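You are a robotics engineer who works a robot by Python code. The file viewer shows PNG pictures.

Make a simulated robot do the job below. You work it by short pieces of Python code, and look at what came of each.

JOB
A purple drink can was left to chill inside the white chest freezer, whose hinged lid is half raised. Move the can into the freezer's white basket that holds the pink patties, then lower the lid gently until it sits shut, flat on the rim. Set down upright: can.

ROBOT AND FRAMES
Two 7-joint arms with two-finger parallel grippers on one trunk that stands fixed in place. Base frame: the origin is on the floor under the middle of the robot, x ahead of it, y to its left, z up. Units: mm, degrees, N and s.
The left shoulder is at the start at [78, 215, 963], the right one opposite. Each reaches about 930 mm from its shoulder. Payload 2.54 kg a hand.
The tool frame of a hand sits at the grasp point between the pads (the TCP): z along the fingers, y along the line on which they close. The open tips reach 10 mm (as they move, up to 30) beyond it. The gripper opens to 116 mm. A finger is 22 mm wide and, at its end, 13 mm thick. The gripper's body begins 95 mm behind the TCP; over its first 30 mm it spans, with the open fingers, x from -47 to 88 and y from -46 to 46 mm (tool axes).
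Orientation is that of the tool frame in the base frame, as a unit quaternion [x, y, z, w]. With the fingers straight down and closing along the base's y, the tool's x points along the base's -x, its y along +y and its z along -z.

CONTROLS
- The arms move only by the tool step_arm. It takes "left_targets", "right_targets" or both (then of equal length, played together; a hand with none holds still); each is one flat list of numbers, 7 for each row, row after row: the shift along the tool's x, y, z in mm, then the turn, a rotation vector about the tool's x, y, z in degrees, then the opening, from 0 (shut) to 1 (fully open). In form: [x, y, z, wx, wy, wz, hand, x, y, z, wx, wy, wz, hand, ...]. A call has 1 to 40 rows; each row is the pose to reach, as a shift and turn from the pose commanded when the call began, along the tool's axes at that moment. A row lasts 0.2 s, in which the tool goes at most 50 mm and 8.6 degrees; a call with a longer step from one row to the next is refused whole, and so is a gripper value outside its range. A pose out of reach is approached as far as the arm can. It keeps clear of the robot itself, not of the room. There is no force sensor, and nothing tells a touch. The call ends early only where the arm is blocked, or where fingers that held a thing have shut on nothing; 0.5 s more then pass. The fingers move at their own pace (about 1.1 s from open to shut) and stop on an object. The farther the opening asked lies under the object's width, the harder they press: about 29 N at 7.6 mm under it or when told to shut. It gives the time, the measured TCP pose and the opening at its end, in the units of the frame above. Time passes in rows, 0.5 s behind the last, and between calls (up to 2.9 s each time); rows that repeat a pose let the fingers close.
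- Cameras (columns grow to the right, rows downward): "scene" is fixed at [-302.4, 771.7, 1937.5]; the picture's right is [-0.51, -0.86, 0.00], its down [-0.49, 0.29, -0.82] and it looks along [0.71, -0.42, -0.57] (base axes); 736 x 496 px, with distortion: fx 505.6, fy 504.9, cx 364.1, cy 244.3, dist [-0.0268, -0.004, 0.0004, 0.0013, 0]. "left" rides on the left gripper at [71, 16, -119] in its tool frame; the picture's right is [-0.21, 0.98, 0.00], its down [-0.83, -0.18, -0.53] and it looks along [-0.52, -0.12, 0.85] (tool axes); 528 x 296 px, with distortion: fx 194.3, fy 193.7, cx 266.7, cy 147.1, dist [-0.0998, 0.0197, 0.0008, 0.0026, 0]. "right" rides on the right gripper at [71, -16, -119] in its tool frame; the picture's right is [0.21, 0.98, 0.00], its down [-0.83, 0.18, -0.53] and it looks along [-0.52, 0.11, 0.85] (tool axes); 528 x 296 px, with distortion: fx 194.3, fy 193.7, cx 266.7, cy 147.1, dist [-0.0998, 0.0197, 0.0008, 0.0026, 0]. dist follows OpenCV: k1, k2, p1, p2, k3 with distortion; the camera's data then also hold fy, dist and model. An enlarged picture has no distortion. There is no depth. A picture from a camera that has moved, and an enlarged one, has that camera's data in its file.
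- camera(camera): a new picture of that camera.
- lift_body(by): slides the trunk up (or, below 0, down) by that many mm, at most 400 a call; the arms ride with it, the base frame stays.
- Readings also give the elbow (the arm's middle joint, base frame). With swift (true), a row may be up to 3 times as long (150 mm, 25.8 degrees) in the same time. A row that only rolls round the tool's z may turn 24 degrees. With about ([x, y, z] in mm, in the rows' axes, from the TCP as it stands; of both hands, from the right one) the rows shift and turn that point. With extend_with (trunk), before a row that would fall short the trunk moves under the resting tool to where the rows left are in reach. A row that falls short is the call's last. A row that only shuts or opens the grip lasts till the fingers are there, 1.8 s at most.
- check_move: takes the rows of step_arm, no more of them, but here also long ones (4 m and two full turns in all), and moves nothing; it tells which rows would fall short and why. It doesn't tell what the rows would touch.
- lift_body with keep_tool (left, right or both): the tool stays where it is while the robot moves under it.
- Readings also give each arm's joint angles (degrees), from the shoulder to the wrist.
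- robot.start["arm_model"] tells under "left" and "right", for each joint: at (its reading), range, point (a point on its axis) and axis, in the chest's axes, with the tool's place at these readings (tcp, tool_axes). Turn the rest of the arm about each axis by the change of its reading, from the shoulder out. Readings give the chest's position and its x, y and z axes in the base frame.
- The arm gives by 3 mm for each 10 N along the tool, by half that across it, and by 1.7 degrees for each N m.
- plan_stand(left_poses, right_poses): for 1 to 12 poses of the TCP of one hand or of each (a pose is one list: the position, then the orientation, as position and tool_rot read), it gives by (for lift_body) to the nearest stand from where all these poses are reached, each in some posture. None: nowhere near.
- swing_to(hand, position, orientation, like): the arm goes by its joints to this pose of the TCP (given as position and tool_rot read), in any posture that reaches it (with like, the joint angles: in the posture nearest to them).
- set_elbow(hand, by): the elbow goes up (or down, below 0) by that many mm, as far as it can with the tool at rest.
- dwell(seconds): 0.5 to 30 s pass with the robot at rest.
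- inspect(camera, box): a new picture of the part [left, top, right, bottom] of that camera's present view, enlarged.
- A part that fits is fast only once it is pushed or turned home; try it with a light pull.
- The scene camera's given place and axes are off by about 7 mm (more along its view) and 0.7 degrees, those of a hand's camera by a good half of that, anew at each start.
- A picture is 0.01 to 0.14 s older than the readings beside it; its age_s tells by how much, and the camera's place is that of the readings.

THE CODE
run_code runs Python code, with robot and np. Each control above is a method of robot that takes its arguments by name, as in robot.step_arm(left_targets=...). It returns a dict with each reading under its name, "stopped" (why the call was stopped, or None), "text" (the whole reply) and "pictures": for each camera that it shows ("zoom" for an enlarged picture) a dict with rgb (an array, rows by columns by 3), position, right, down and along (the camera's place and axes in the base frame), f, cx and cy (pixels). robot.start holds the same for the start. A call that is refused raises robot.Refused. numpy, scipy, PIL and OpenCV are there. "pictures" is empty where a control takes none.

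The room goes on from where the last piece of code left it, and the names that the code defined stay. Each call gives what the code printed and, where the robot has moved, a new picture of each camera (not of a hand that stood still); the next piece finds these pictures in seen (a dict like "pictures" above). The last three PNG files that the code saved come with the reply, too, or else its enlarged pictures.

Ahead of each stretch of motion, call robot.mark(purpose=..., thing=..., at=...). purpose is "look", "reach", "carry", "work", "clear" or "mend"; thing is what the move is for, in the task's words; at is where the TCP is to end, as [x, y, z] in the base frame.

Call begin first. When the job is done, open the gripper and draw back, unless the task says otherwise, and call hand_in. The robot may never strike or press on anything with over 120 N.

Request:
begin()

```text
The code runs in /workdir/runs/start0.
time: 0.0
left_position: [467.1, 216.8, 1125.1]
left_tool_rot: [0.0, 1.0, 0.0, 0.001]
left_finger_gap: 116.3
left_joint angles: [147.6, 37.6, -109.3, 79.5, 131.7, -115.2, 43.8]
left_elbow: [236.3, 413.6, 1202.3]
right_position: [356.0, -215.4, 1124.5]
right_tool_rot: [0.001, 1.0, 0.0, 0.0]
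right_finger_gap: 116.2
right_joint angles: [-6.3, 139.8, 49.8, 97.6, -31.7, 108.4, -135.6]
right_elbow: [121.4, -426.4, 1233.7]
trunk travel left (down, up): [-199.0, 90.0]
chest position: [48.6, 0.3, 962.7]
chest axes: [[1.0, 0.0, 0.0], [0.0, 1.0, 0.0], [0.0, 0.0, 1.0]]
at 0 s; pictures: scene, right, left
```

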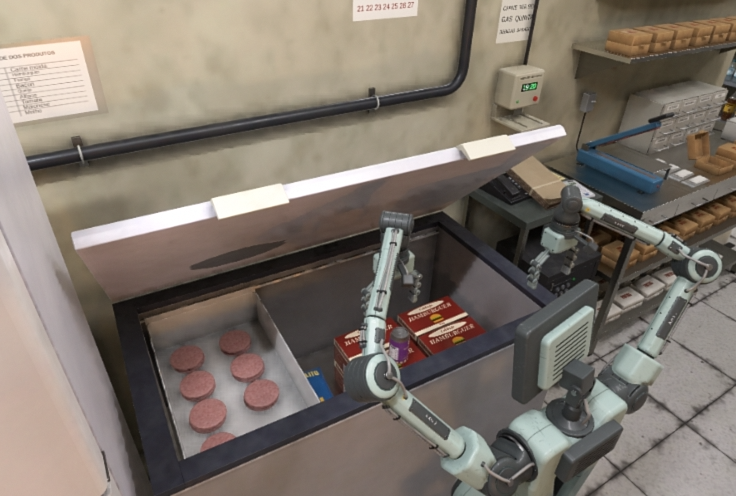

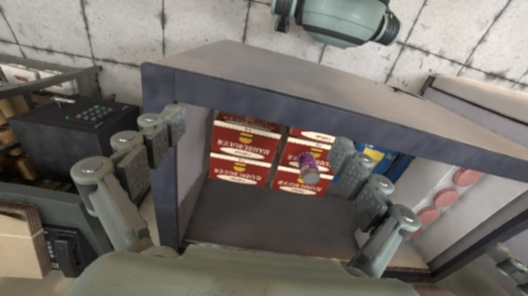

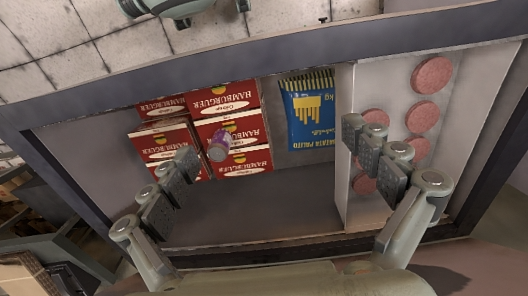

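```python
import json
s=robot.start
print({k:v for k,v in s.items() if k not in('pictures',)})
for k,p in s['pictures'].items(): print(k,{a:b for a,b in p.items() if a!='rgb'})
from PIL import Image
def save(p,n,sc=1):
    im=Image.fromarray(p['rgb']); 
    if sc!=1: im=im.resize((int(im.width*sc),int(im.height*sc)),Image.LANCZOS)
    im.save(n)
z1=robot.inspect(camera='scene',box=[320,270,500,400])['pictures']['zoom']
z2=robot.inspect(camera='scene',box=[100,260,380,496])['pictures']['zoom']
z3=robot.inspect(camera='scene',box=[40,100,600,400])['pictures']['zoom']
print({a:b for a,b in z1.items() if a!='rgb'},z1['rgb'].shape)
```

```text
{'stopped': None, 'text': 'time: 0.0\nleft_position: [467.1, 216.8, 1125.1]\nleft_tool_rot: [0.0, 1.0, 0.0, 0.001]\nleft_finger_gap: 116.3\nleft_joint angles: [147.6, 37.6, -109.3, 79.5, 131.7, -115.2, 43.8]\nleft_elbow: [236.3, 413.6, 1202.3]\nright_position: [356.0, -215.4, 1124.5]\nright_tool_rot: [0.001, 1.0, 0.0, 0.0]\nright_finger_gap: 116.2\nright_joint angles: [-6.3, 139.8, 49.8, 97.6, -31.7, 108.4, -135.6]\nright_elbow: [121.4, -426.4, 1233.7]\ntrunk travel left (down, up): [-199.0, 90.0]\nchest position: [48.6, 0.3, 962.7]\nchest axes: [[1.0, 0.0, 0.0], [0.0, 1.0, 0.0], [0.0, 0.0, 1.0]]', 'time': 0.0, 'left_position': [467.1, 216.8, 1125.1], 'left_tool_rot': [0.0, 1.0, 0.0, 0.001], 'left_finger_gap': 116.3, 'left_joint angles': [147.6, 37.6, -109.3, 79.5, 131.7, -115.2, 43.8], 'left_elbow': [236.3, 413.6, 1202.3], 'right_position': [356.0, -215.4, 1124.5], 'right_tool_rot': [0.001, 1.0, 0.0, 0.0], 'right_finger_gap': 116.2, 'right_joint angles': [-6.3, 139.8, 49.8, 97.6, -31.7, 108.4, -135.6], 'right_elbow': [121.4, -426.4, 1233.7], 'trunk travel left (down, up)': [-199.0, 90.0], 'chest position': [48.6, 0.3, 962.7], 'chest axes':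 [[1.0, 0.0, 0.0], [0.0, 1.0, 0.0], [0.0, 0.0, 1.0]], 'arm_model': {'left': {'at': [147.63, 37.56, -109.26, 79.52, 131.74, -115.17, 43.79], 'range': [[-66.0, 170.0], [-23.0, 147.0], [-147.0, 147.0], [2.0, 144.0], [-164.0, 164.0], [-115.0, 115.0], [-172.0, 172.0]], 'point': [[30.0, 150.6, 0.0], [30.0, 215.0, 0.0], [74.6, 279.0, 70.3], [190.3, 413.4, 240.5], [267.7, 360.1, 298.9], [418.9, 215.6, 397.4], [418.9, 215.6, 342.4]], 'axis': [[0.0, -1.0, 0.0], [-0.8446, 0.0, 0.5354], [-0.4244, -0.6096, -0.6695], [0.6896, 0.2615, -0.6753], [-0.6542, 0.6249, -0.4261], [-0.6909, -0.723, 0.0003], [-0.0004, 0.0008, 1.0]], 'slides': [False, False, False, False, False, False, False], 'tcp': [419.0, 215.4, 162.4], 'tool_axes': [[-1.0, -0.0016, -0.0004], [-0.0016, 1.0, -0.0008], [0.0004, -0.0008, -1.0]]}, 'right': {'at': [-6.35, 139.76, 49.81, 97.57, -31.71, 108.36, -135.63], 'range': [[-66.0, 170.0], [-23.0, 147.0], [-147.0, 147.0], [2.0, 144.0], [-164.0, 164.0], [-115.0, 115.0], [-172.0, 172.0]], 'point': [[30.0, -150.6, 0.0], [30.0, -215.0, 0.0], [38.9, -282.8, 79.7], [73.5, -429.4, 273.9], [150.8, -368.6, 324.4], [307.7, -215.2, 397.3], [307.8, -215.2, 342.3]], 'axis': [[0.0, -1.0, 0.0], [-0.9939, 0.0, 0.1106], [0.0844, -0.646, 0.7587], [-0.7131, 0.4926, 0.4988], [0.6787, 0.6632, 0.3154], [-0.6989, 0.7152, 0.0], [0.0004, 0.0004, -1.0]], 'slides': [False, False, False, False, False, False, False], 'tcp': [307.8, -215.1, 162.3], 'tool_axes': [[-1.0, 0.0005, -0.0004], [0.0005, 1.0, 0.0004], [0.0004, 0.0004, -1.0]]}}}
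scene {'position': array([-302.4,  771.7, 1937.5]), 'right': array([-0.5088, -0.8609,  0.    ]), 'down': array([-0.4871,  0.2879, -0.8245]), 'along': array([ 0.7098, -0.4195, -0.5658]), 'f': 505.6, 'cx': 364.1, 'cy': 244.3, 'fy': 504.9, 'dist': array([-0.0268, -0.004 ,  0.0004,  0.0013,  0.    ]), 'model': 'radial', 'age_s': 0.019}
right {'position': array([ 285. , -230. , 1244.4]), 'right': array([-2.144e-01,  9.767e-01, -2.000e-04]), 'down': array([0.8254, 0.1813, 0.5345]), 'along': array([ 0.5221,  0.1145, -0.8452]), 'f': 194.3, 'cx': 266.7, 'cy': 147.1, 'fy': 193.7, 'dist': array([-0.0998,  0.0197,  0.0008,  0.0026,  0.    ]), 'model': 'radial', 'age_s': 0.03}
left {'position': array([ 397.3,  232.5, 1242.5]), 'right': array([ 0.2136,  0.9769, -0.001 ]), 'down': array([ 0.8256, -0.18  ,  0.5348]), 'along': array([ 0.5223, -0.115 , -0.8449]), 'f': 194.3, 'cx': 266.7, 'cy': 147.1, 'fy': 193.7, 'dist': array([-0.0998,  0.0197,  0.0008,  0.0026,  0.    ]), 'model': 'radial', 'age_s': 0.015}
{'position': array([-302.4,  771.7, 1937.5]), 'right': array([-0.5088, -0.8609,  0.    ]), 'down': array([-0.4871,  0.2879, -0.8245]), 'along': array([ 0.7098, -0.4195, -0.5658]), 'f': 1931.7, 'cx': 192.1, 'cy': -98.5, 'age_s': 0.019} (499, 736, 3)
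at 0 s; pictures: 002_zoom.png, 003_zoom.png, 004_zoom.png
```

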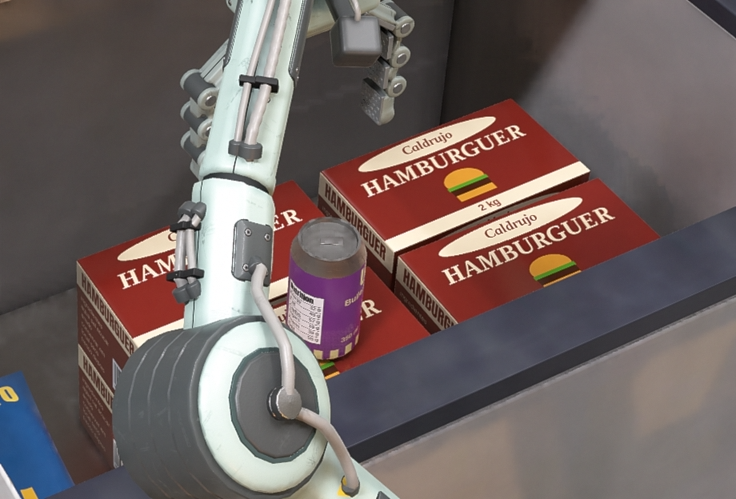

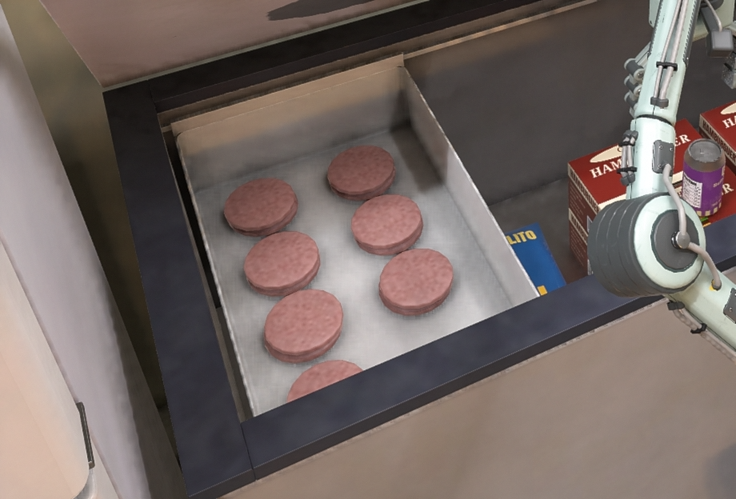

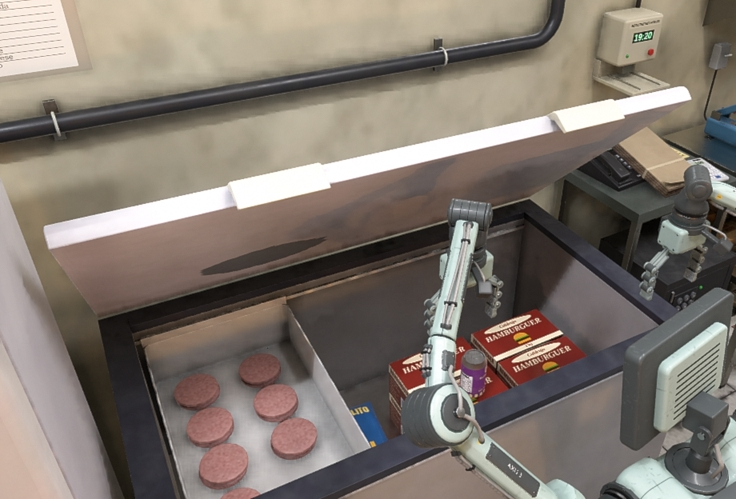

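```python
z4=robot.inspect(camera='left',box=[160,90,290,190])['pictures']['zoom']
z5=robot.inspect(camera='left',box=[300,10,528,280])['pictures']['zoom']
z6=robot.inspect(camera='right',box=[260,125,360,205])['pictures']['zoom']
for z in (z4,z5,z6): print(z['rgb'].shape)
```

```text
(296, 528, 3)
(296, 528, 3)
(296, 528, 3)
at 0 s; pictures: 005_zoom.png, 006_zoom.png, 007_zoom.png
```

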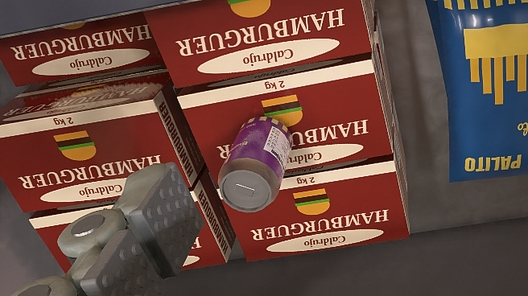

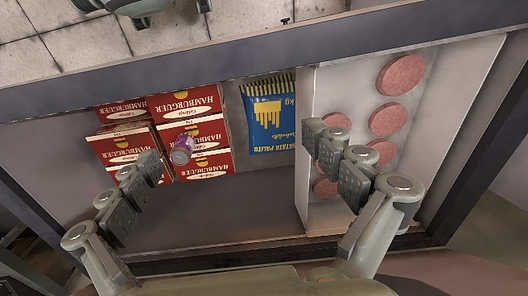

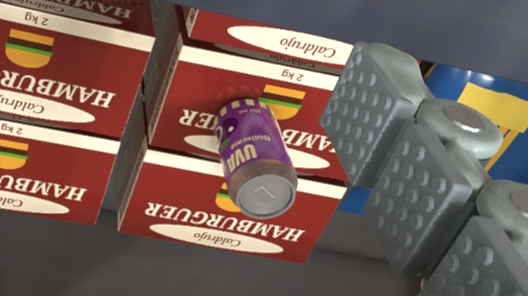

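```python
import cv2
def ray(p,u,v):
    if 'dist' in p:
        K=np.array([[p['f'],0,p['cx']],[0,p['fy'],p['cy']],[0,0,1]])
        x,y=cv2.undistortPointsIter(np.array([[[u,v]]],float),K,np.array(p['dist']),None,None,(3,100,1e-9))[0,0]
    else: x,y=(u-p['cx'])/p['f'],(v-p['cy'])/p['f']
    d=np.array(p['right'])*x+np.array(p['down'])*y+np.array(p['along'])
    return np.array(p['position'],float),d/np.linalg.norm(d)
def tri(*obs):
    A=np.zeros((3,3));b=np.zeros(3);R=[ray(*o) for o in obs]
    for o,d in R:
        M=np.eye(3)-np.outer(d,d);A+=M;b+=M@o
    X=np.linalg.solve(A,b)
    return X.round(1),[round(float(np.linalg.norm(np.cross(X-o,d))),1) for o,d in R]
def onz(p,u,v,z,ax=2):
    o,d=ray(p,u,v);return (o+d*(z-o[ax])/d[ax]).round(1)
def proj(p,X):
    v=np.array(X,float)-p['position'];x=v@p['right']/(v@p['along']);y=v@p['down']/(v@p['along'])
    if 'dist' in p:
        k1,k2,p1,p2,k3=p['dist'];r2=x*x+y*y;s=1+k1*r2+k2*r2*r2
        x,y=x*s+2*p1*x*y+p2*(r2+2*x*x),y*s+p1*(r2+2*y*y)+2*p2*x*y
        return np.array([p['cx']+p['f']*x,p['cy']+p['fy']*y])
    return np.array([p['cx']+p['f']*x,p['cy']+p['f']*y])
S0,L0,R0=[robot.start['pictures'][k] for k in('scene','left','right')]
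print('can top',tri((z1,328,241),(z4,245,190),(z6,265,196)))
print(tri((z4,245,190),(z6,265,196)))
print('box corner far left', tri((z1,78,260),(z4,409,237),(z6,304,263)))
print('box corner far right', tri((z1,293,181),(z4,246,261),(z6,117,231)))
for n,p in (('S',S0),('L',L0),('R',R0)): save(p,f'{n}0.png',2 if n=='S' else 3)
```

```text
can top (array([702.6,  19.9, 728. ]), [18.2, 20.5, 3.5])
(array([686.8,  10.7, 752.1]), [5.3, 5.3])
box corner far left (array([910.7, 169.1, 597.5]), [13.9, 20.7, 8.6])
box corner far right (array([903.3, -80.2, 597.7]), [21.4, 24.0, 3.4])
at 0 s; pictures: S0.png, L0.png, R0.png
```

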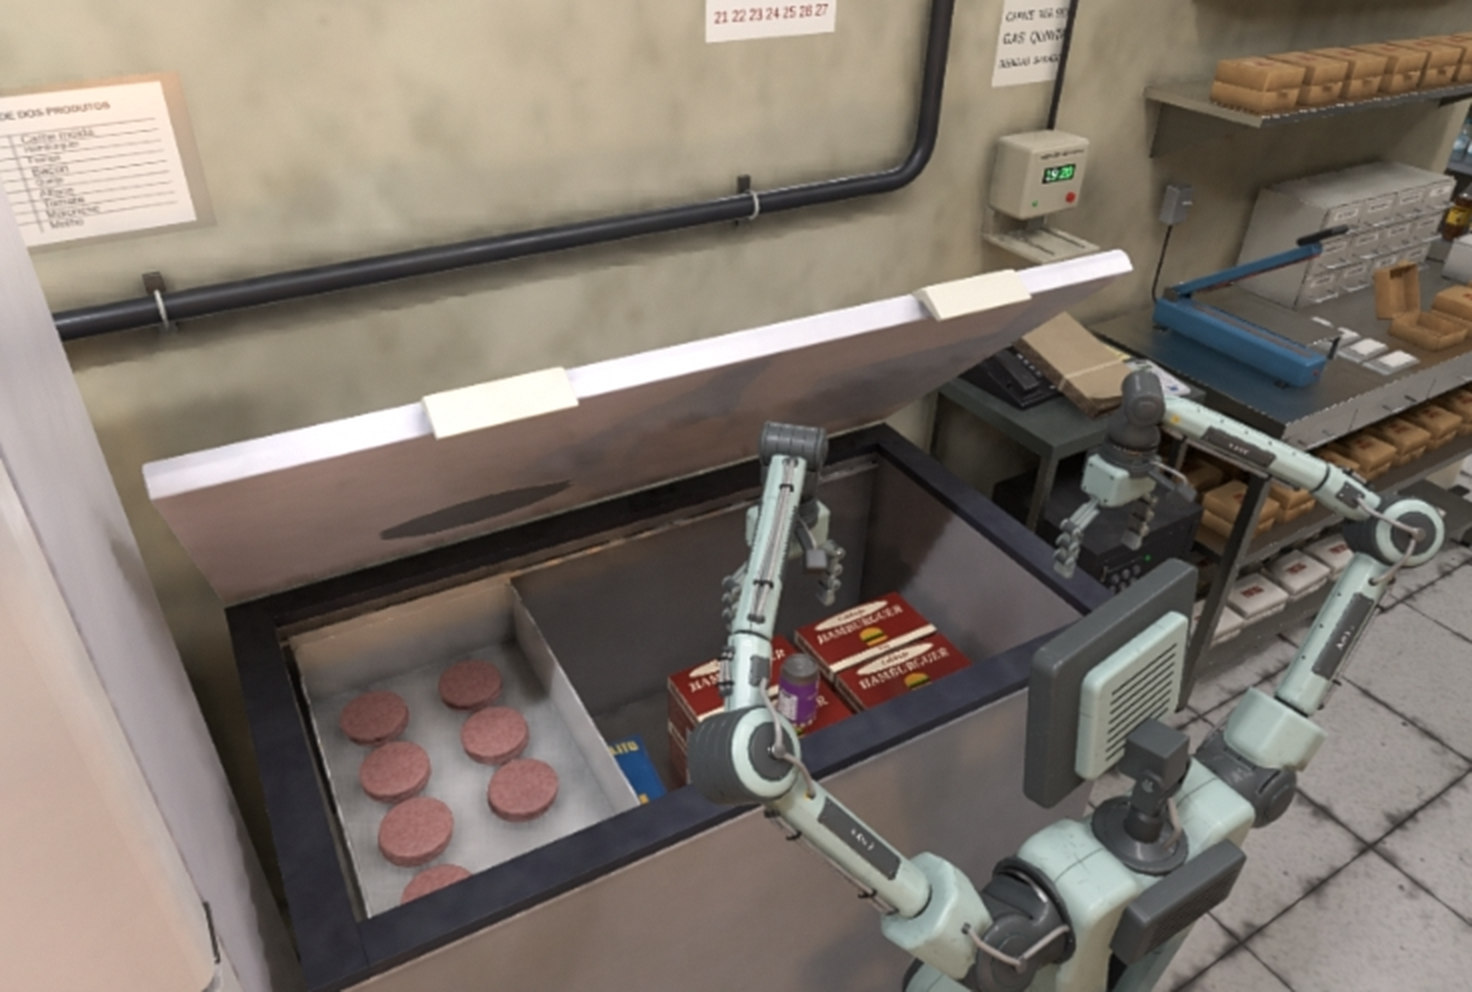

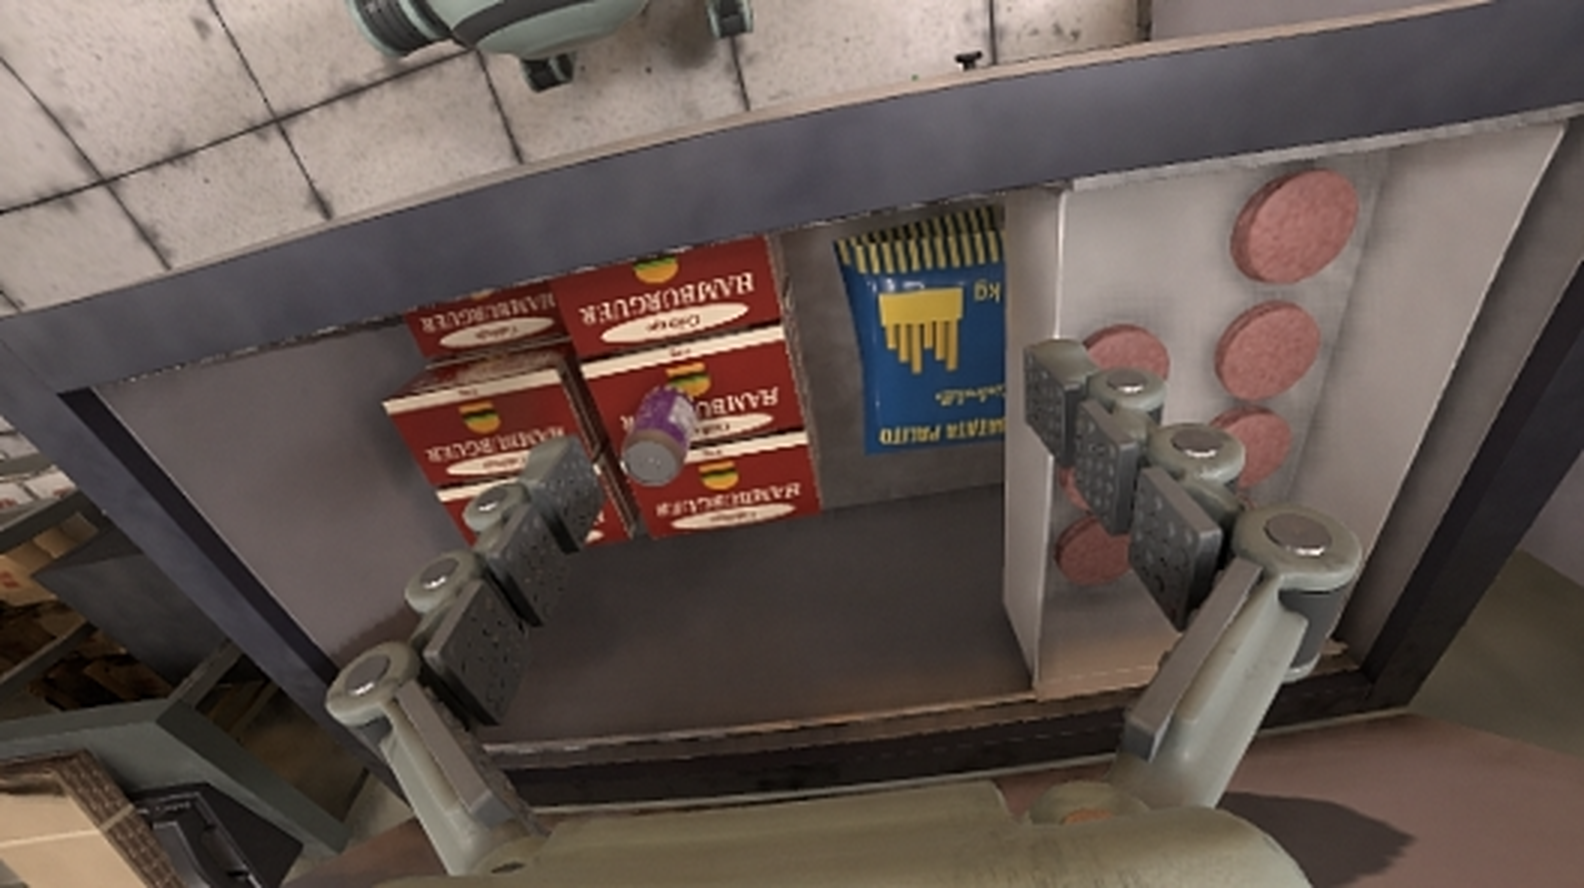

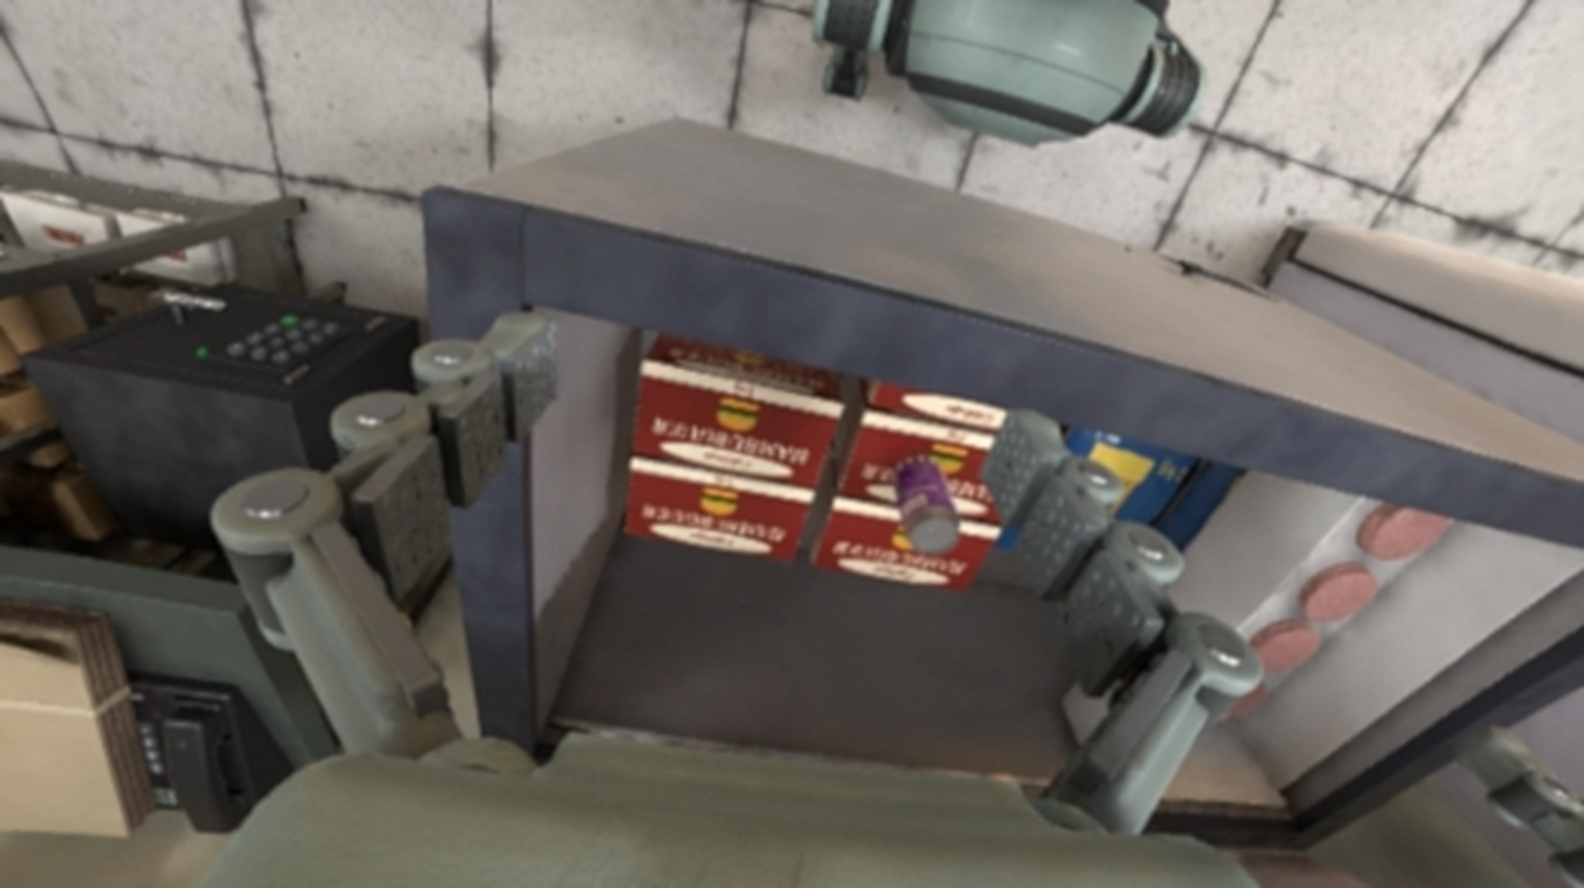

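```python
def zoom(cam,box): return robot.inspect(camera=cam,box=box)['pictures']['zoom']
za=zoom('scene',[55,170,315,340])
zb=zoom('scene',[410,110,590,240])
zc=zoom('scene',[350,170,620,350])
```

```text
at 0 s; pictures: 008_zoom.png, 009_zoom.png, 010_zoom.png
```

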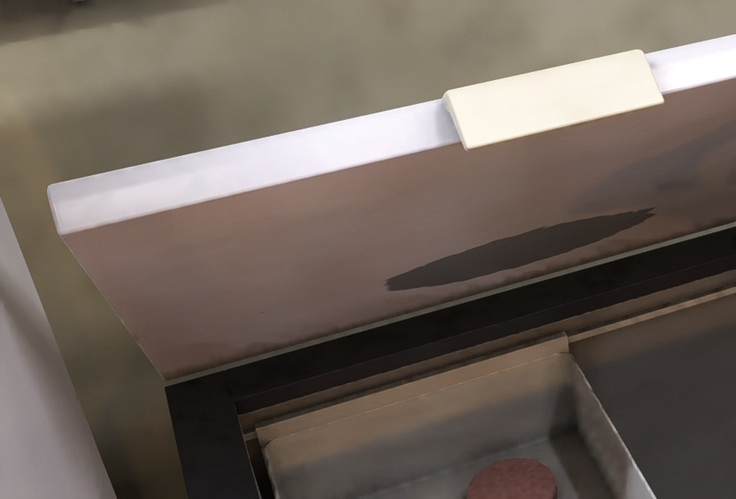

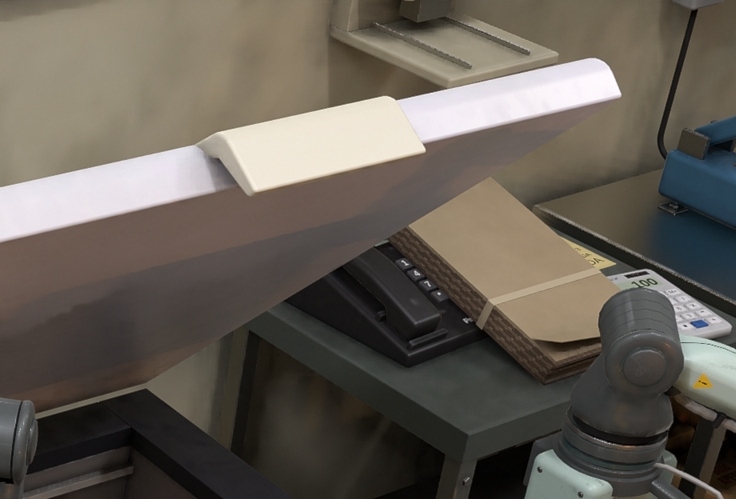

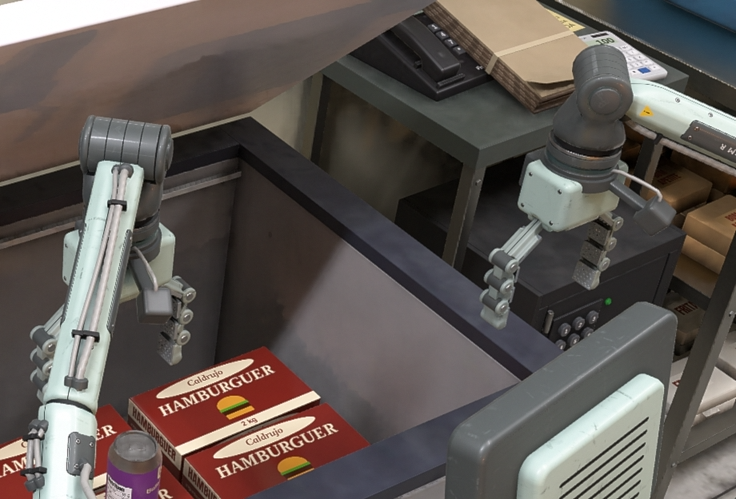

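```python
zd=zoom('left',[320,25,528,145])
ze=zoom('left',[320,135,510,255])
zf=zoom('left',[0,90,260,280])
save(zd,'a.png',2);save(ze,'b.png',2);save(zf,'c.png',2)
```

```text
at 0 s; pictures: a.png, b.png, c.png
```

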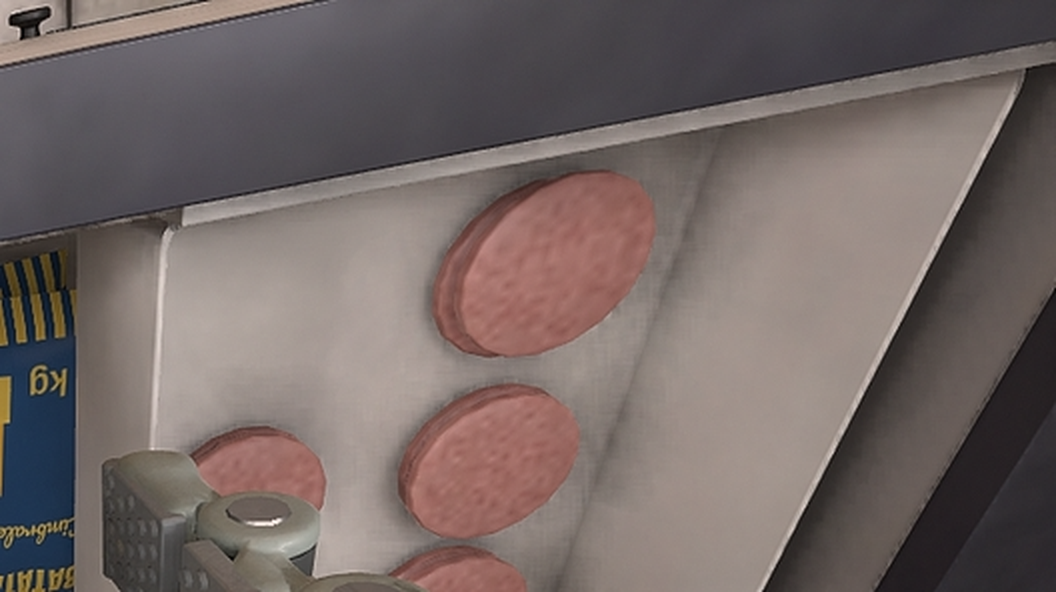

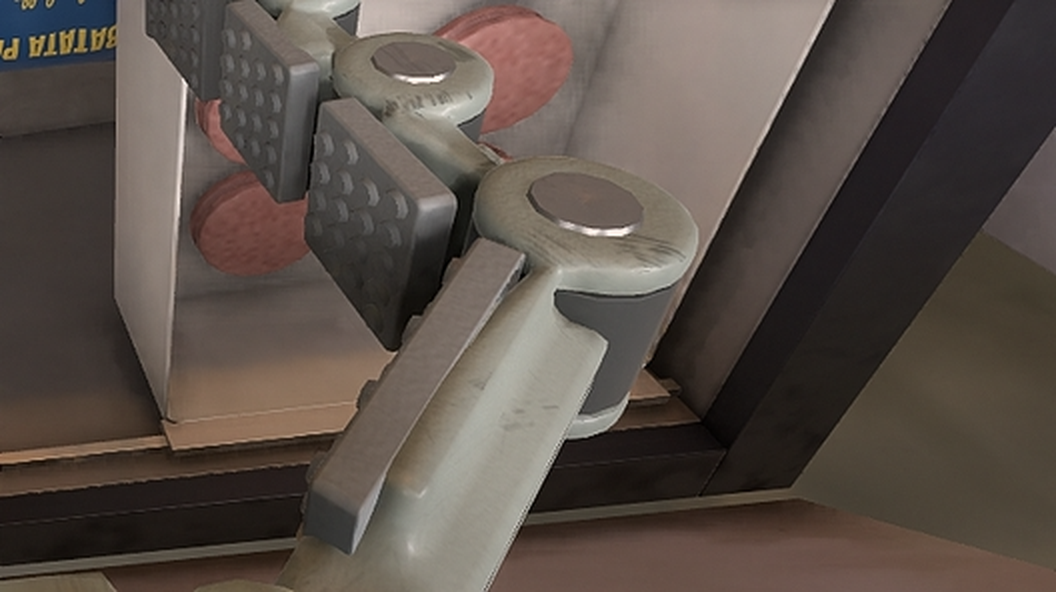

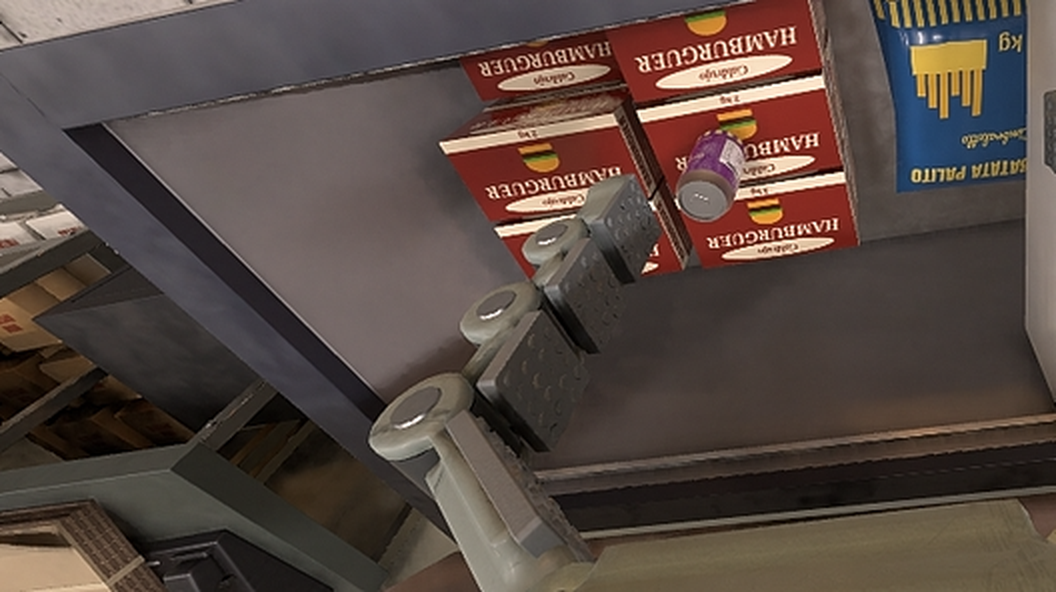

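```python
zg=zoom('right',[120,45,320,200])
zh=zoom('right',[330,145,528,290])
zi=zoom('right',[130,160,330,275])
save(zg,'a.png',2);save(zh,'b.png',2);save(zi,'c.png',2)
```

```text
at 0 s; pictures: a.png, b.png, c.png
```

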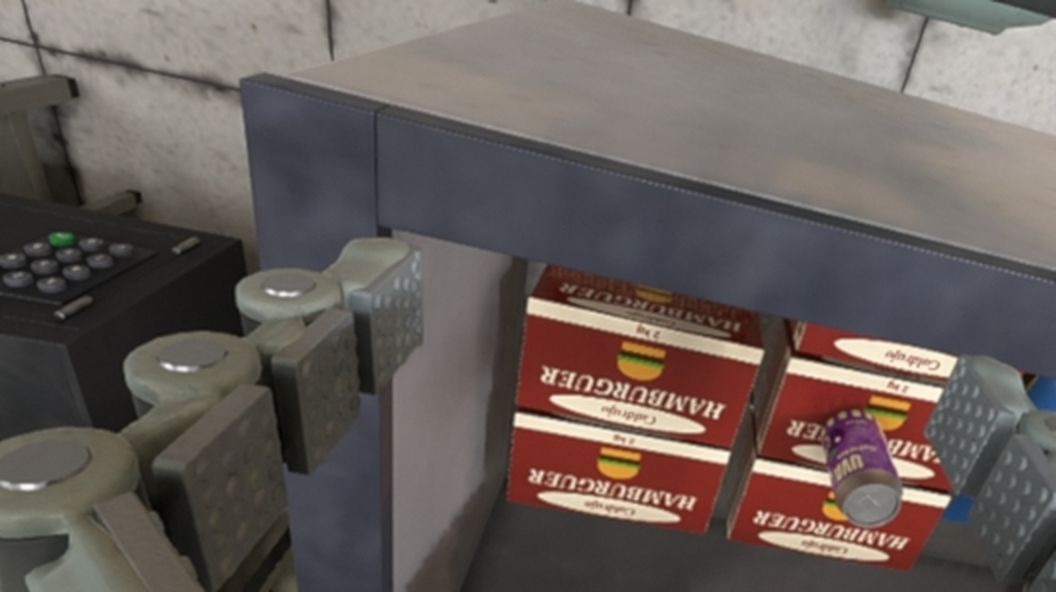

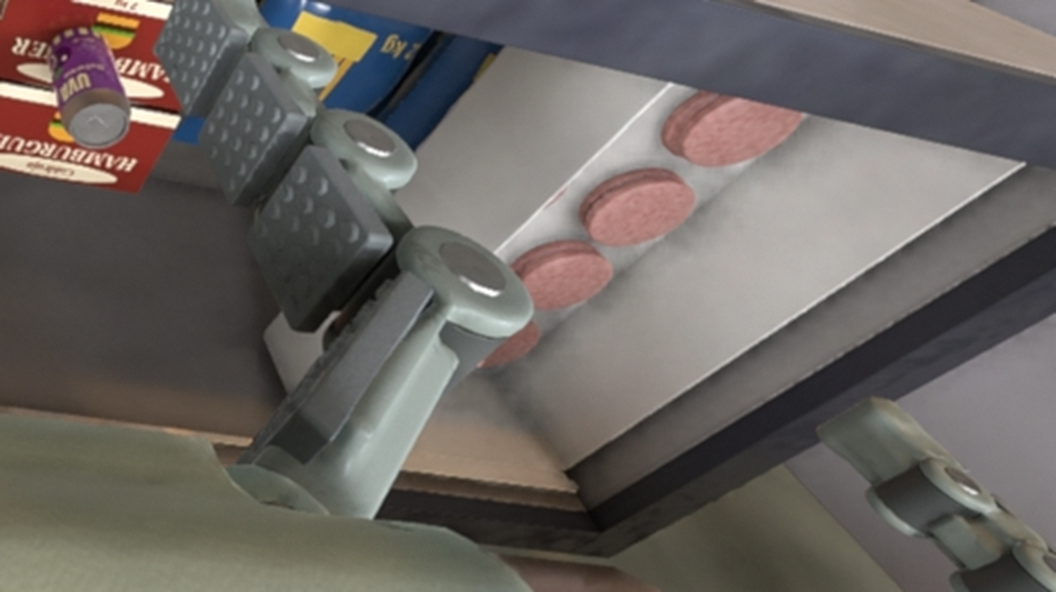

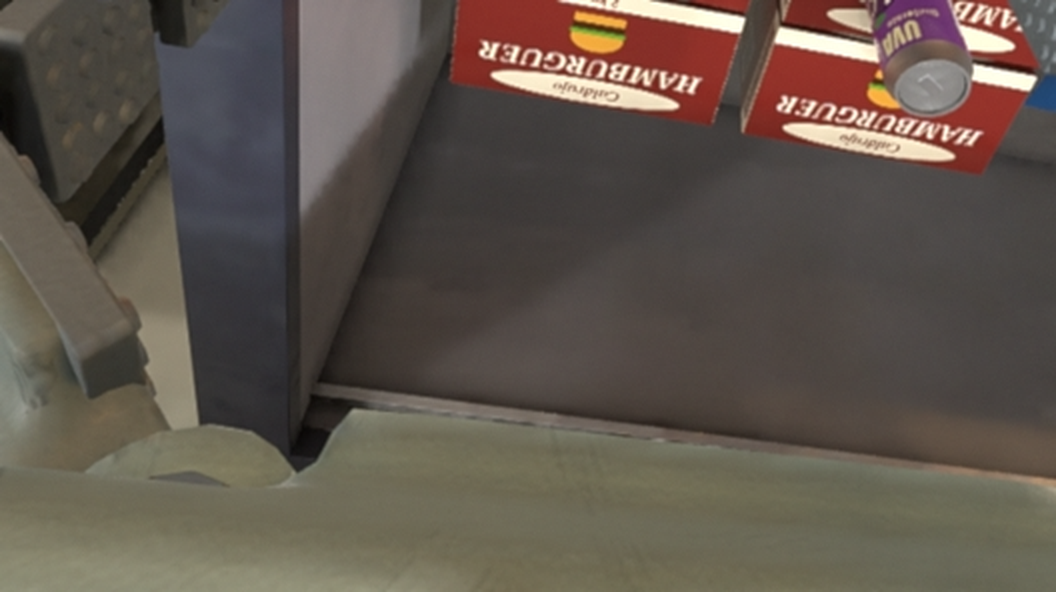

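```python
from scipy.optimize import least_squares
from scipy.spatial.transform import Rotation as Rot
camof={id(z):c for c,zs in dict(S=[z1,z2,z3,za,zb,zc,S0],L=[z4,z5,zd,ze,zf,L0],R=[z6,zg,zh,zi,R0]).items() for z in zs}
def h(z,u,v): return (z,u/2-.25,v/2-.25)
pts={
'can':[(z1,328,241),(z4,245,190),(z6,265,196)],
'b1':[(z1,78,260),(z4,409,237),(z6,304,263)],
'b2':[(z1,293,181),(z4,246,261),(z6,117,231)],
'b3':[(z1,510,99),h(zg,508,501),h(zi,451,81)],
'b4':[(z1,320,171),h(zg,706,532),(z4,226,263)],
'b5':[h(zg,528,297),h(zf,440,142)],
'b6':[h(zg,763,349),(z4,153,100)],
'b7':[(z1,589,169),h(zg,515,412),h(zf,494,228)],
'b8':[(z4,177,96),(z6,183,46)],
'flange':[(za,566,333),h(ze,172,449)],
'P2':[(z2,304,321),h(zd,497,463),h(zh,642,211)],
}
# rim params: x0(front outer), y0 (right outer), D, W, t, z, yaw
rimobs={('i',0,0):[h(zg,378,227),h(zf,63,129)],('i',1,1):[h(ze,727,450),(za,234,401),h(zh,603,532)],('o',1,1):[h(ze,795,486),(za,165,387)],
('i',1,0):[(zc,241,143),h(zi,291,455),(zb,133,428)],('o',1,0):[(zc,251,116)],('i',0,1):[(z2,241,422)],('o',0,0):[h(zg,241,81)]}
known=[((356,-151,1114.5),(zc,493,323)),((356,-273.5,1114.5),(zc,586,286)),((467.1,158.7,1115),(zc,170,362)),((467.5,215.9,1360),(zc,126,146))]
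lines=[('i',h(zd,0,241)),('i',h(zd,1050,41)),('o',h(zd,0,67)),('o',h(zd,320,1)),('o',h(zg,1050,282)),('i',h(zg,900,341)),('i',(z1,700,222)),('i',(z2,450,331))]
def corr(p,c):
    q=dict(p);Rm=Rot.from_rotvec(np.radians(c[3:])).as_matrix()
    q['position']=np.array(p['position'])+c[:3]
    for k in('right','down','along'): q[k]=Rm@np.array(p[k])
    return q
def rimpt(r,k):
    x0,y0,D,W,t,z,yaw=r;tt=t if k[0]=='i' else 0
    a=D-tt if k[1] else tt;b=W-tt if k[2] else tt
    c,s_=np.cos(np.radians(yaw)),np.sin(np.radians(yaw))
    return np.array([x0+c*a-s_*b,y0+s_*a+c*b,z])
names=list(pts)
def res(x):
    C={'S':x[:6],'L':x[6:12],'R':x[12:18]};r=x[18:25];out=[]
    out+=list(x[:3]/6)+list(x[3:6]/.5)+list(x[6:9]/3)+list(x[9:12]/.3)+list(x[12:15]/3)+list(x[15:18]/.3)
    def e(X,o,w=1):
        c=camof[id(o[0])];p=corr(o[0],C[c]);return list((proj(p,X)-np.array(o[1:]))/(1.2 if c=='S' else .8)*w)
    for i,n in enumerate(names):
        for o in pts[n]: out+=e(x[25+3*i:28+3*i],o)
    for k,os_ in rimobs.items():
        for o in os_: out+=e(rimpt(r,k),o)
    for X,o in known: out+=e(X,o,.4)
    for k,o in lines:
        p=corr(o[0],C[camof[id(o[0])]]);a=proj(p,rimpt(r,(k,0,0)));b=proj(p,rimpt(r,(k,0,1)));d=(b-a)/np.linalg.norm(b-a);v=np.array(o[1:])-a
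        out.append((d[0]*v[1]-d[1]*v[0])/1.2)
    return np.array(out)
x0=np.concatenate([np.zeros(18),[400,-380,700,1100,60,880,0]]+[tri(*pts[n])[0] for n in names])
sol=least_squares(res,x0,loss='soft_l1');x=sol.x
np.set_printoptions(suppress=True,precision=2,linewidth=150)
print(x[:18].reshape(3,6));print(x[18:25]);
for i,n in enumerate(names):print(n,x[25+3*i:28+3*i])
print(res(x).round(1))
CC={'S':x[:6],'L':x[6:12],'R':x[12:18]};rim=x[18:25]
cov=np.linalg.inv(sol.jac.T@sol.jac);print(np.sqrt(np.diag(cov))[:28])
```

```text
[[ 5.41 -0.77 -0.5  -1.35  0.31 -0.14]
 [-1.1   1.17 -0.2   0.32  0.5   0.29]
 [ 2.05 -0.03 -0.21  0.43 -0.22 -0.07]]
[ 385.22 -441.76  708.53 1278.84   60.86  879.05   -1.73]
can [687.42  15.38 750.82]
b1 [882.17 160.86 630.47]
b2 [878.66 -80.64 627.71]
b3 [ 872.05 -350.85  626.77]
b4 [ 873.28 -109.22  630.54]
b5 [ 601.01 -345.9   625.22]
b6 [ 611.01 -104.32  626.41]
b7 [ 742.06 -349.21  629.61]
b8 [612.35 -72.87 628.72]
flange [1048.59  380.77  841.26]
P2 [709.2  661.51 717.6 ]
[ 0.9 -0.1 -0.1 -2.7  0.6 -0.3 -0.4  0.4 -0.1  1.1  1.7  1.   0.7 -0.  -0.1  1.4 -0.7 -0.2  0.4 -0.7  0.5  0.3  0.1 -0.7 -0.2 -0.2 -0.1 -0.6 -0.1
  0.2  0.1 -1.4  0.4 -0.2  0.  -0.5 -0.  -0.  -0.2 -0.2  0.1  0.2  0.  -0.  -0.3  1.4  0.  -0.6  0.  -0.  -0.   0.  -0.4  1.4  0.  -0.6  0.6  0.6
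  0.   1.4  0.3  0.3 -0.   0.4  0.1 -0.3  0.   1.5 -0.1  0.8 -0.1  0.8 -0.6  0.4  0.9  0.3 -1.3  0.2 -0.1  1.2  2.8 -1.  -0.4  0.  -0.1 -0.4 -3.8
  1.5  2.  -1.1  0.1  1.1 -0.8 -0.3  0.1 -0.1 -0.9  0.5 -1.4  0.   2.5 -0.   0.4  0.  -1.6 -0.1 -1.7 -0.9  1.   0.8 -0.6 -0.2  0.9  1.5  0.7 -1.9
 -0.9  1.7]
[5.56 4.48 4.44 0.11 0.16 0.21 2.42 2.48 2.25 0.14 0.2  0.22 2.27 2.64 2.39 0.11 0.19 0.21 2.71 4.2  4.78 7.31 0.83 3.43 0.21 3.38 2.4  3.57]
at 0 s; pictures: none, as the robot has not moved
```

```python
def cS(p): return corr(p,CC['S'])
def cL(p): return corr(p,CC['L'])
def cR(p): return corr(p,CC['R'])
yaw=rim[6];RF=Rot.from_euler('z',yaw,degrees=True).as_matrix();OF=np.array([rim[0],rim[1],0])
toF=lambda X:(RF.T@(np.array(X)-OF)).round(1)
frF=lambda X:RF@np.array(X,float)+OF
def onF(p,u,v,val,ax):
    o,d=ray(p,u,v);o=RF.T@(o-OF);d=RF.T@d;return (o+d*(val-o[ax])/d[ax]).round(1)
print('lid right front-bottom corner',onF(cS(zb),621,96,0,1),'top',onF(cS(zb),597,58,0,1),'hinge end',onF(cS(zb),148,382,0,1))
A=onF(cS(zb),621,96,0,1)
print('lid left front-bottom',onF(cS(za),59,235,A[2],2), onF(cS(za),59,235,A[0],0))
print('handles',onF(cS(za),466,150,A[2]+10,2),onF(cS(za),664,102,A[2]+10,2),onF(cS(zb),249,194,A[2]+10,2),onF(cS(zb),425,152,A[2]+10,2))
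print('basket far right bottom',tri((cS(z2),410,124),(cL(ze),57,149)))
print('basket far right top',tri((cS(za),569,353),(cL(ze),82,209)))
for n,(u,v) in dict(P2=(304,321),P3=(282,259),P4=(260,203),Q1=(416,278),Q2=(387,220),Q3=(361,168)).items(): print(n,onz(cS(z2),u,v,718))
print('P1',onz(cL(zd),279,131,718),'P2',onz(cL(zd),248,231,718),'edges',onz(cL(zd),248,194,718),onz(cL(zd),240,269,718))
print('Q1 near edge',onz(cL(zd),132,217,718),onz(cS(z2),425,305,718))
print('basket near right top',onz(cL(zd),84,115,841),'near left top',onz(cL(zd),510,36,841),'flange',onz(cL(zd),92,112,841))
print('bottom right edge',onz(cL(zd),38,150,695),'left floor edge',onz(cL(zd),355,75,695),onz(cL(zd),290,260,695))
print('scene floor corners',onz(cS(z2),410,124,695),onz(cS(z2),197,190,695),onz(cS(z2),505,300,695))
zj=zoom('scene',[215,345,335,430]);zk=zoom('scene',[370,315,430,375]);zl=zoom('scene',[200,170,300,230])
```

```text
lid right front-bottom corner [ 201.1    0.  1399.6] top [ 231.     0.  1419.3] hinge end [705.7   0.  889.4]
lid left front-bottom [ 198.5 1279.6 1399.6] [ 201.1 1279.8 1398.1]
handles [ 168.1 1017.9 1409.6] [ 170.   866.2 1409.6] [ 169.5  383.7 1409.6] [ 170.2  228.6 1409.6]
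basket far right bottom (array([1047.1,  382.7,  687.1]), [0.4, 0.4])
basket far right top (array([1039.4,  382.6,  819.8]), [0.0, 0.0])
P2 [710.5 661.  718. ]
P3 [832.3 657.5 718. ]
P4 [957.5 656.8 718. ]
Q1 [703.9 501.3 718. ]
Q2 [828.8 499.5 718. ]
Q3 [954.  497.7 718. ]
P1 [580.9 667.5 718. ] P2 [708.1 661.3 718. ] edges [654.2 649.5 718. ] [767.  663.7 718. ]
Q1 near edge [655.2 507.6 718. ] [653.5 507.5 718. ]
basket near right top [487.1 393.1 841. ] near left top [498.4 729.7 841. ] flange [486.  399.9 841. ]
bottom right edge [549.8 395.8 695. ] left floor edge [541.7 755.9 695. ] [782.8 750.4 695. ]
scene floor corners [1038.   385.2  695. ] [1057.7  733.7  695. ] [623.1 400.2 695. ]
at 0 s; pictures: 017_zoom.png, 018_zoom.png, 019_zoom.png
```

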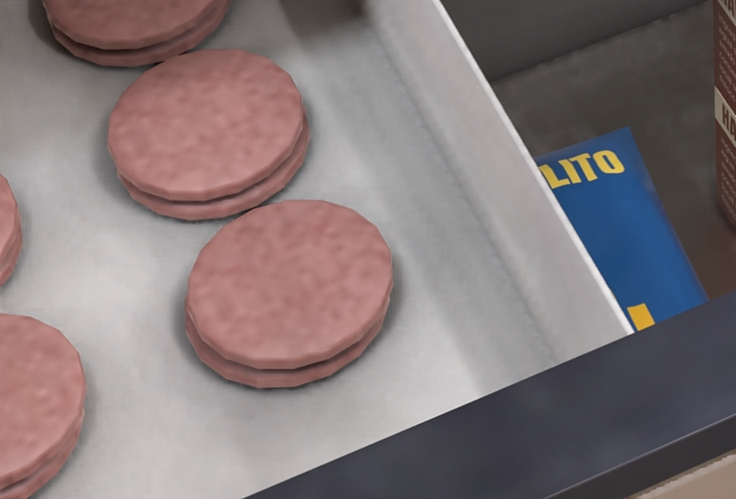

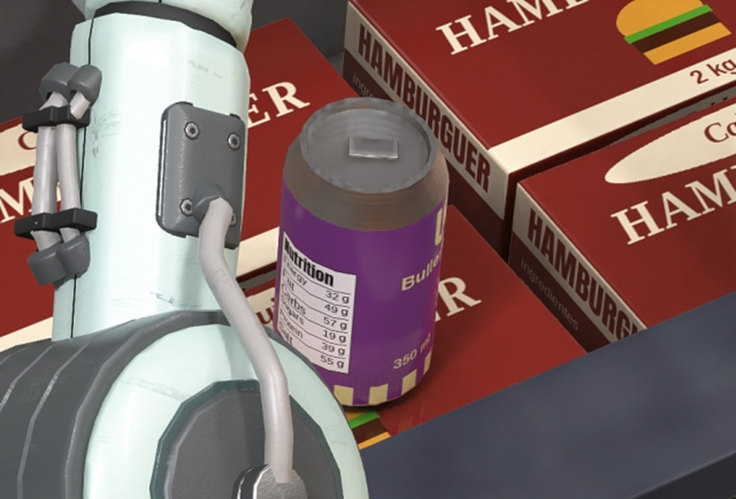

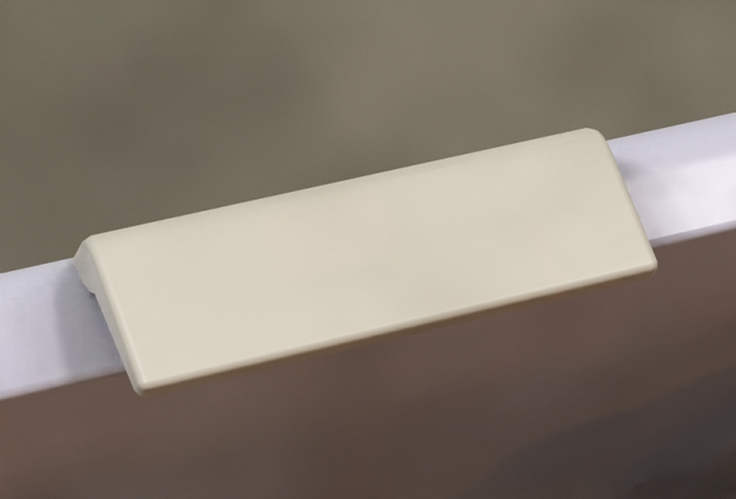

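```python
zm=zoom('scene',[450,135,485,165]);zn=zoom('scene',[545,118,575,142]);zo=zoom('scene',[200,190,240,225])
cur={k:robot.start[k] for k in robot.start if k!='pictures'}
RD=Rot.from_quat([0,1,0,0])
def Ryaw(a): return Rot.from_euler('z',a,degrees=True)*RD
def rows(p0,R0_,poses):
    out=[]
    for p,R,g in poses:
        out+=list(R0_.inv().apply(np.array(p,float)-p0))+list(np.degrees((R0_.inv()*R).as_rotvec()))+[g]
    return [float(v) for v in out]
p0=np.array(cur['left_position']);Rl=Rot.from_quat(cur['left_tool_rot'])
r=robot.check_move(left_targets=rows(p0,Rl,[((687,15,860),Ryaw(0),1),((687,15,722),Ryaw(0),1),((687,15,980),Ryaw(0),1),((575,497,980),Ryaw(40),1),((575,497,784),Ryaw(40),1)]))
print(r['text'])
AM=robot.start['arm_model']
def fk(q,side='left',chest=(48.6,.3,962.7)):
    m=AM[side];R=np.eye(3);t=np.zeros(3);P=[]
    for i in range(7):
        a=np.array(m['axis'][i]);a/=np.linalg.norm(a);p=np.array(m['point'][i]);P.append(R@p+t+chest)
        Ri=Rot.from_rotvec(a*np.radians(q[i]-m['at'][i])).as_matrix()
        t=R@(p-Ri@p)+t;R=R@Ri
    return R@np.array(m['tcp'])+t+chest,R@np.array(m['tool_axes']).T,P
print(fk(cur['left_joint angles']))
```

```text
every row is in reach
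(array([ 467.82,  216.3 , 1124.8 ]), array([[-1., -0., -0.],
       [-0.,  1., -0.],
       [ 0., -0., -1.]]), [array([ 78.6, 150.9, 962.7]), array([ 78.6, 215.3, 962.7]), array([ 123.21,  279.36, 1032.94]), array([ 238.96,  413.91, 1202.99]), array([ 316.47,  360.72, 1261.35]), array([ 467.91,  216.44, 1359.8 ]), array([ 467.86,  216.45, 1304.8 ])])
at 0 s; pictures: scene, 020_zoom.png, 021_zoom.png, 022_zoom.png
```

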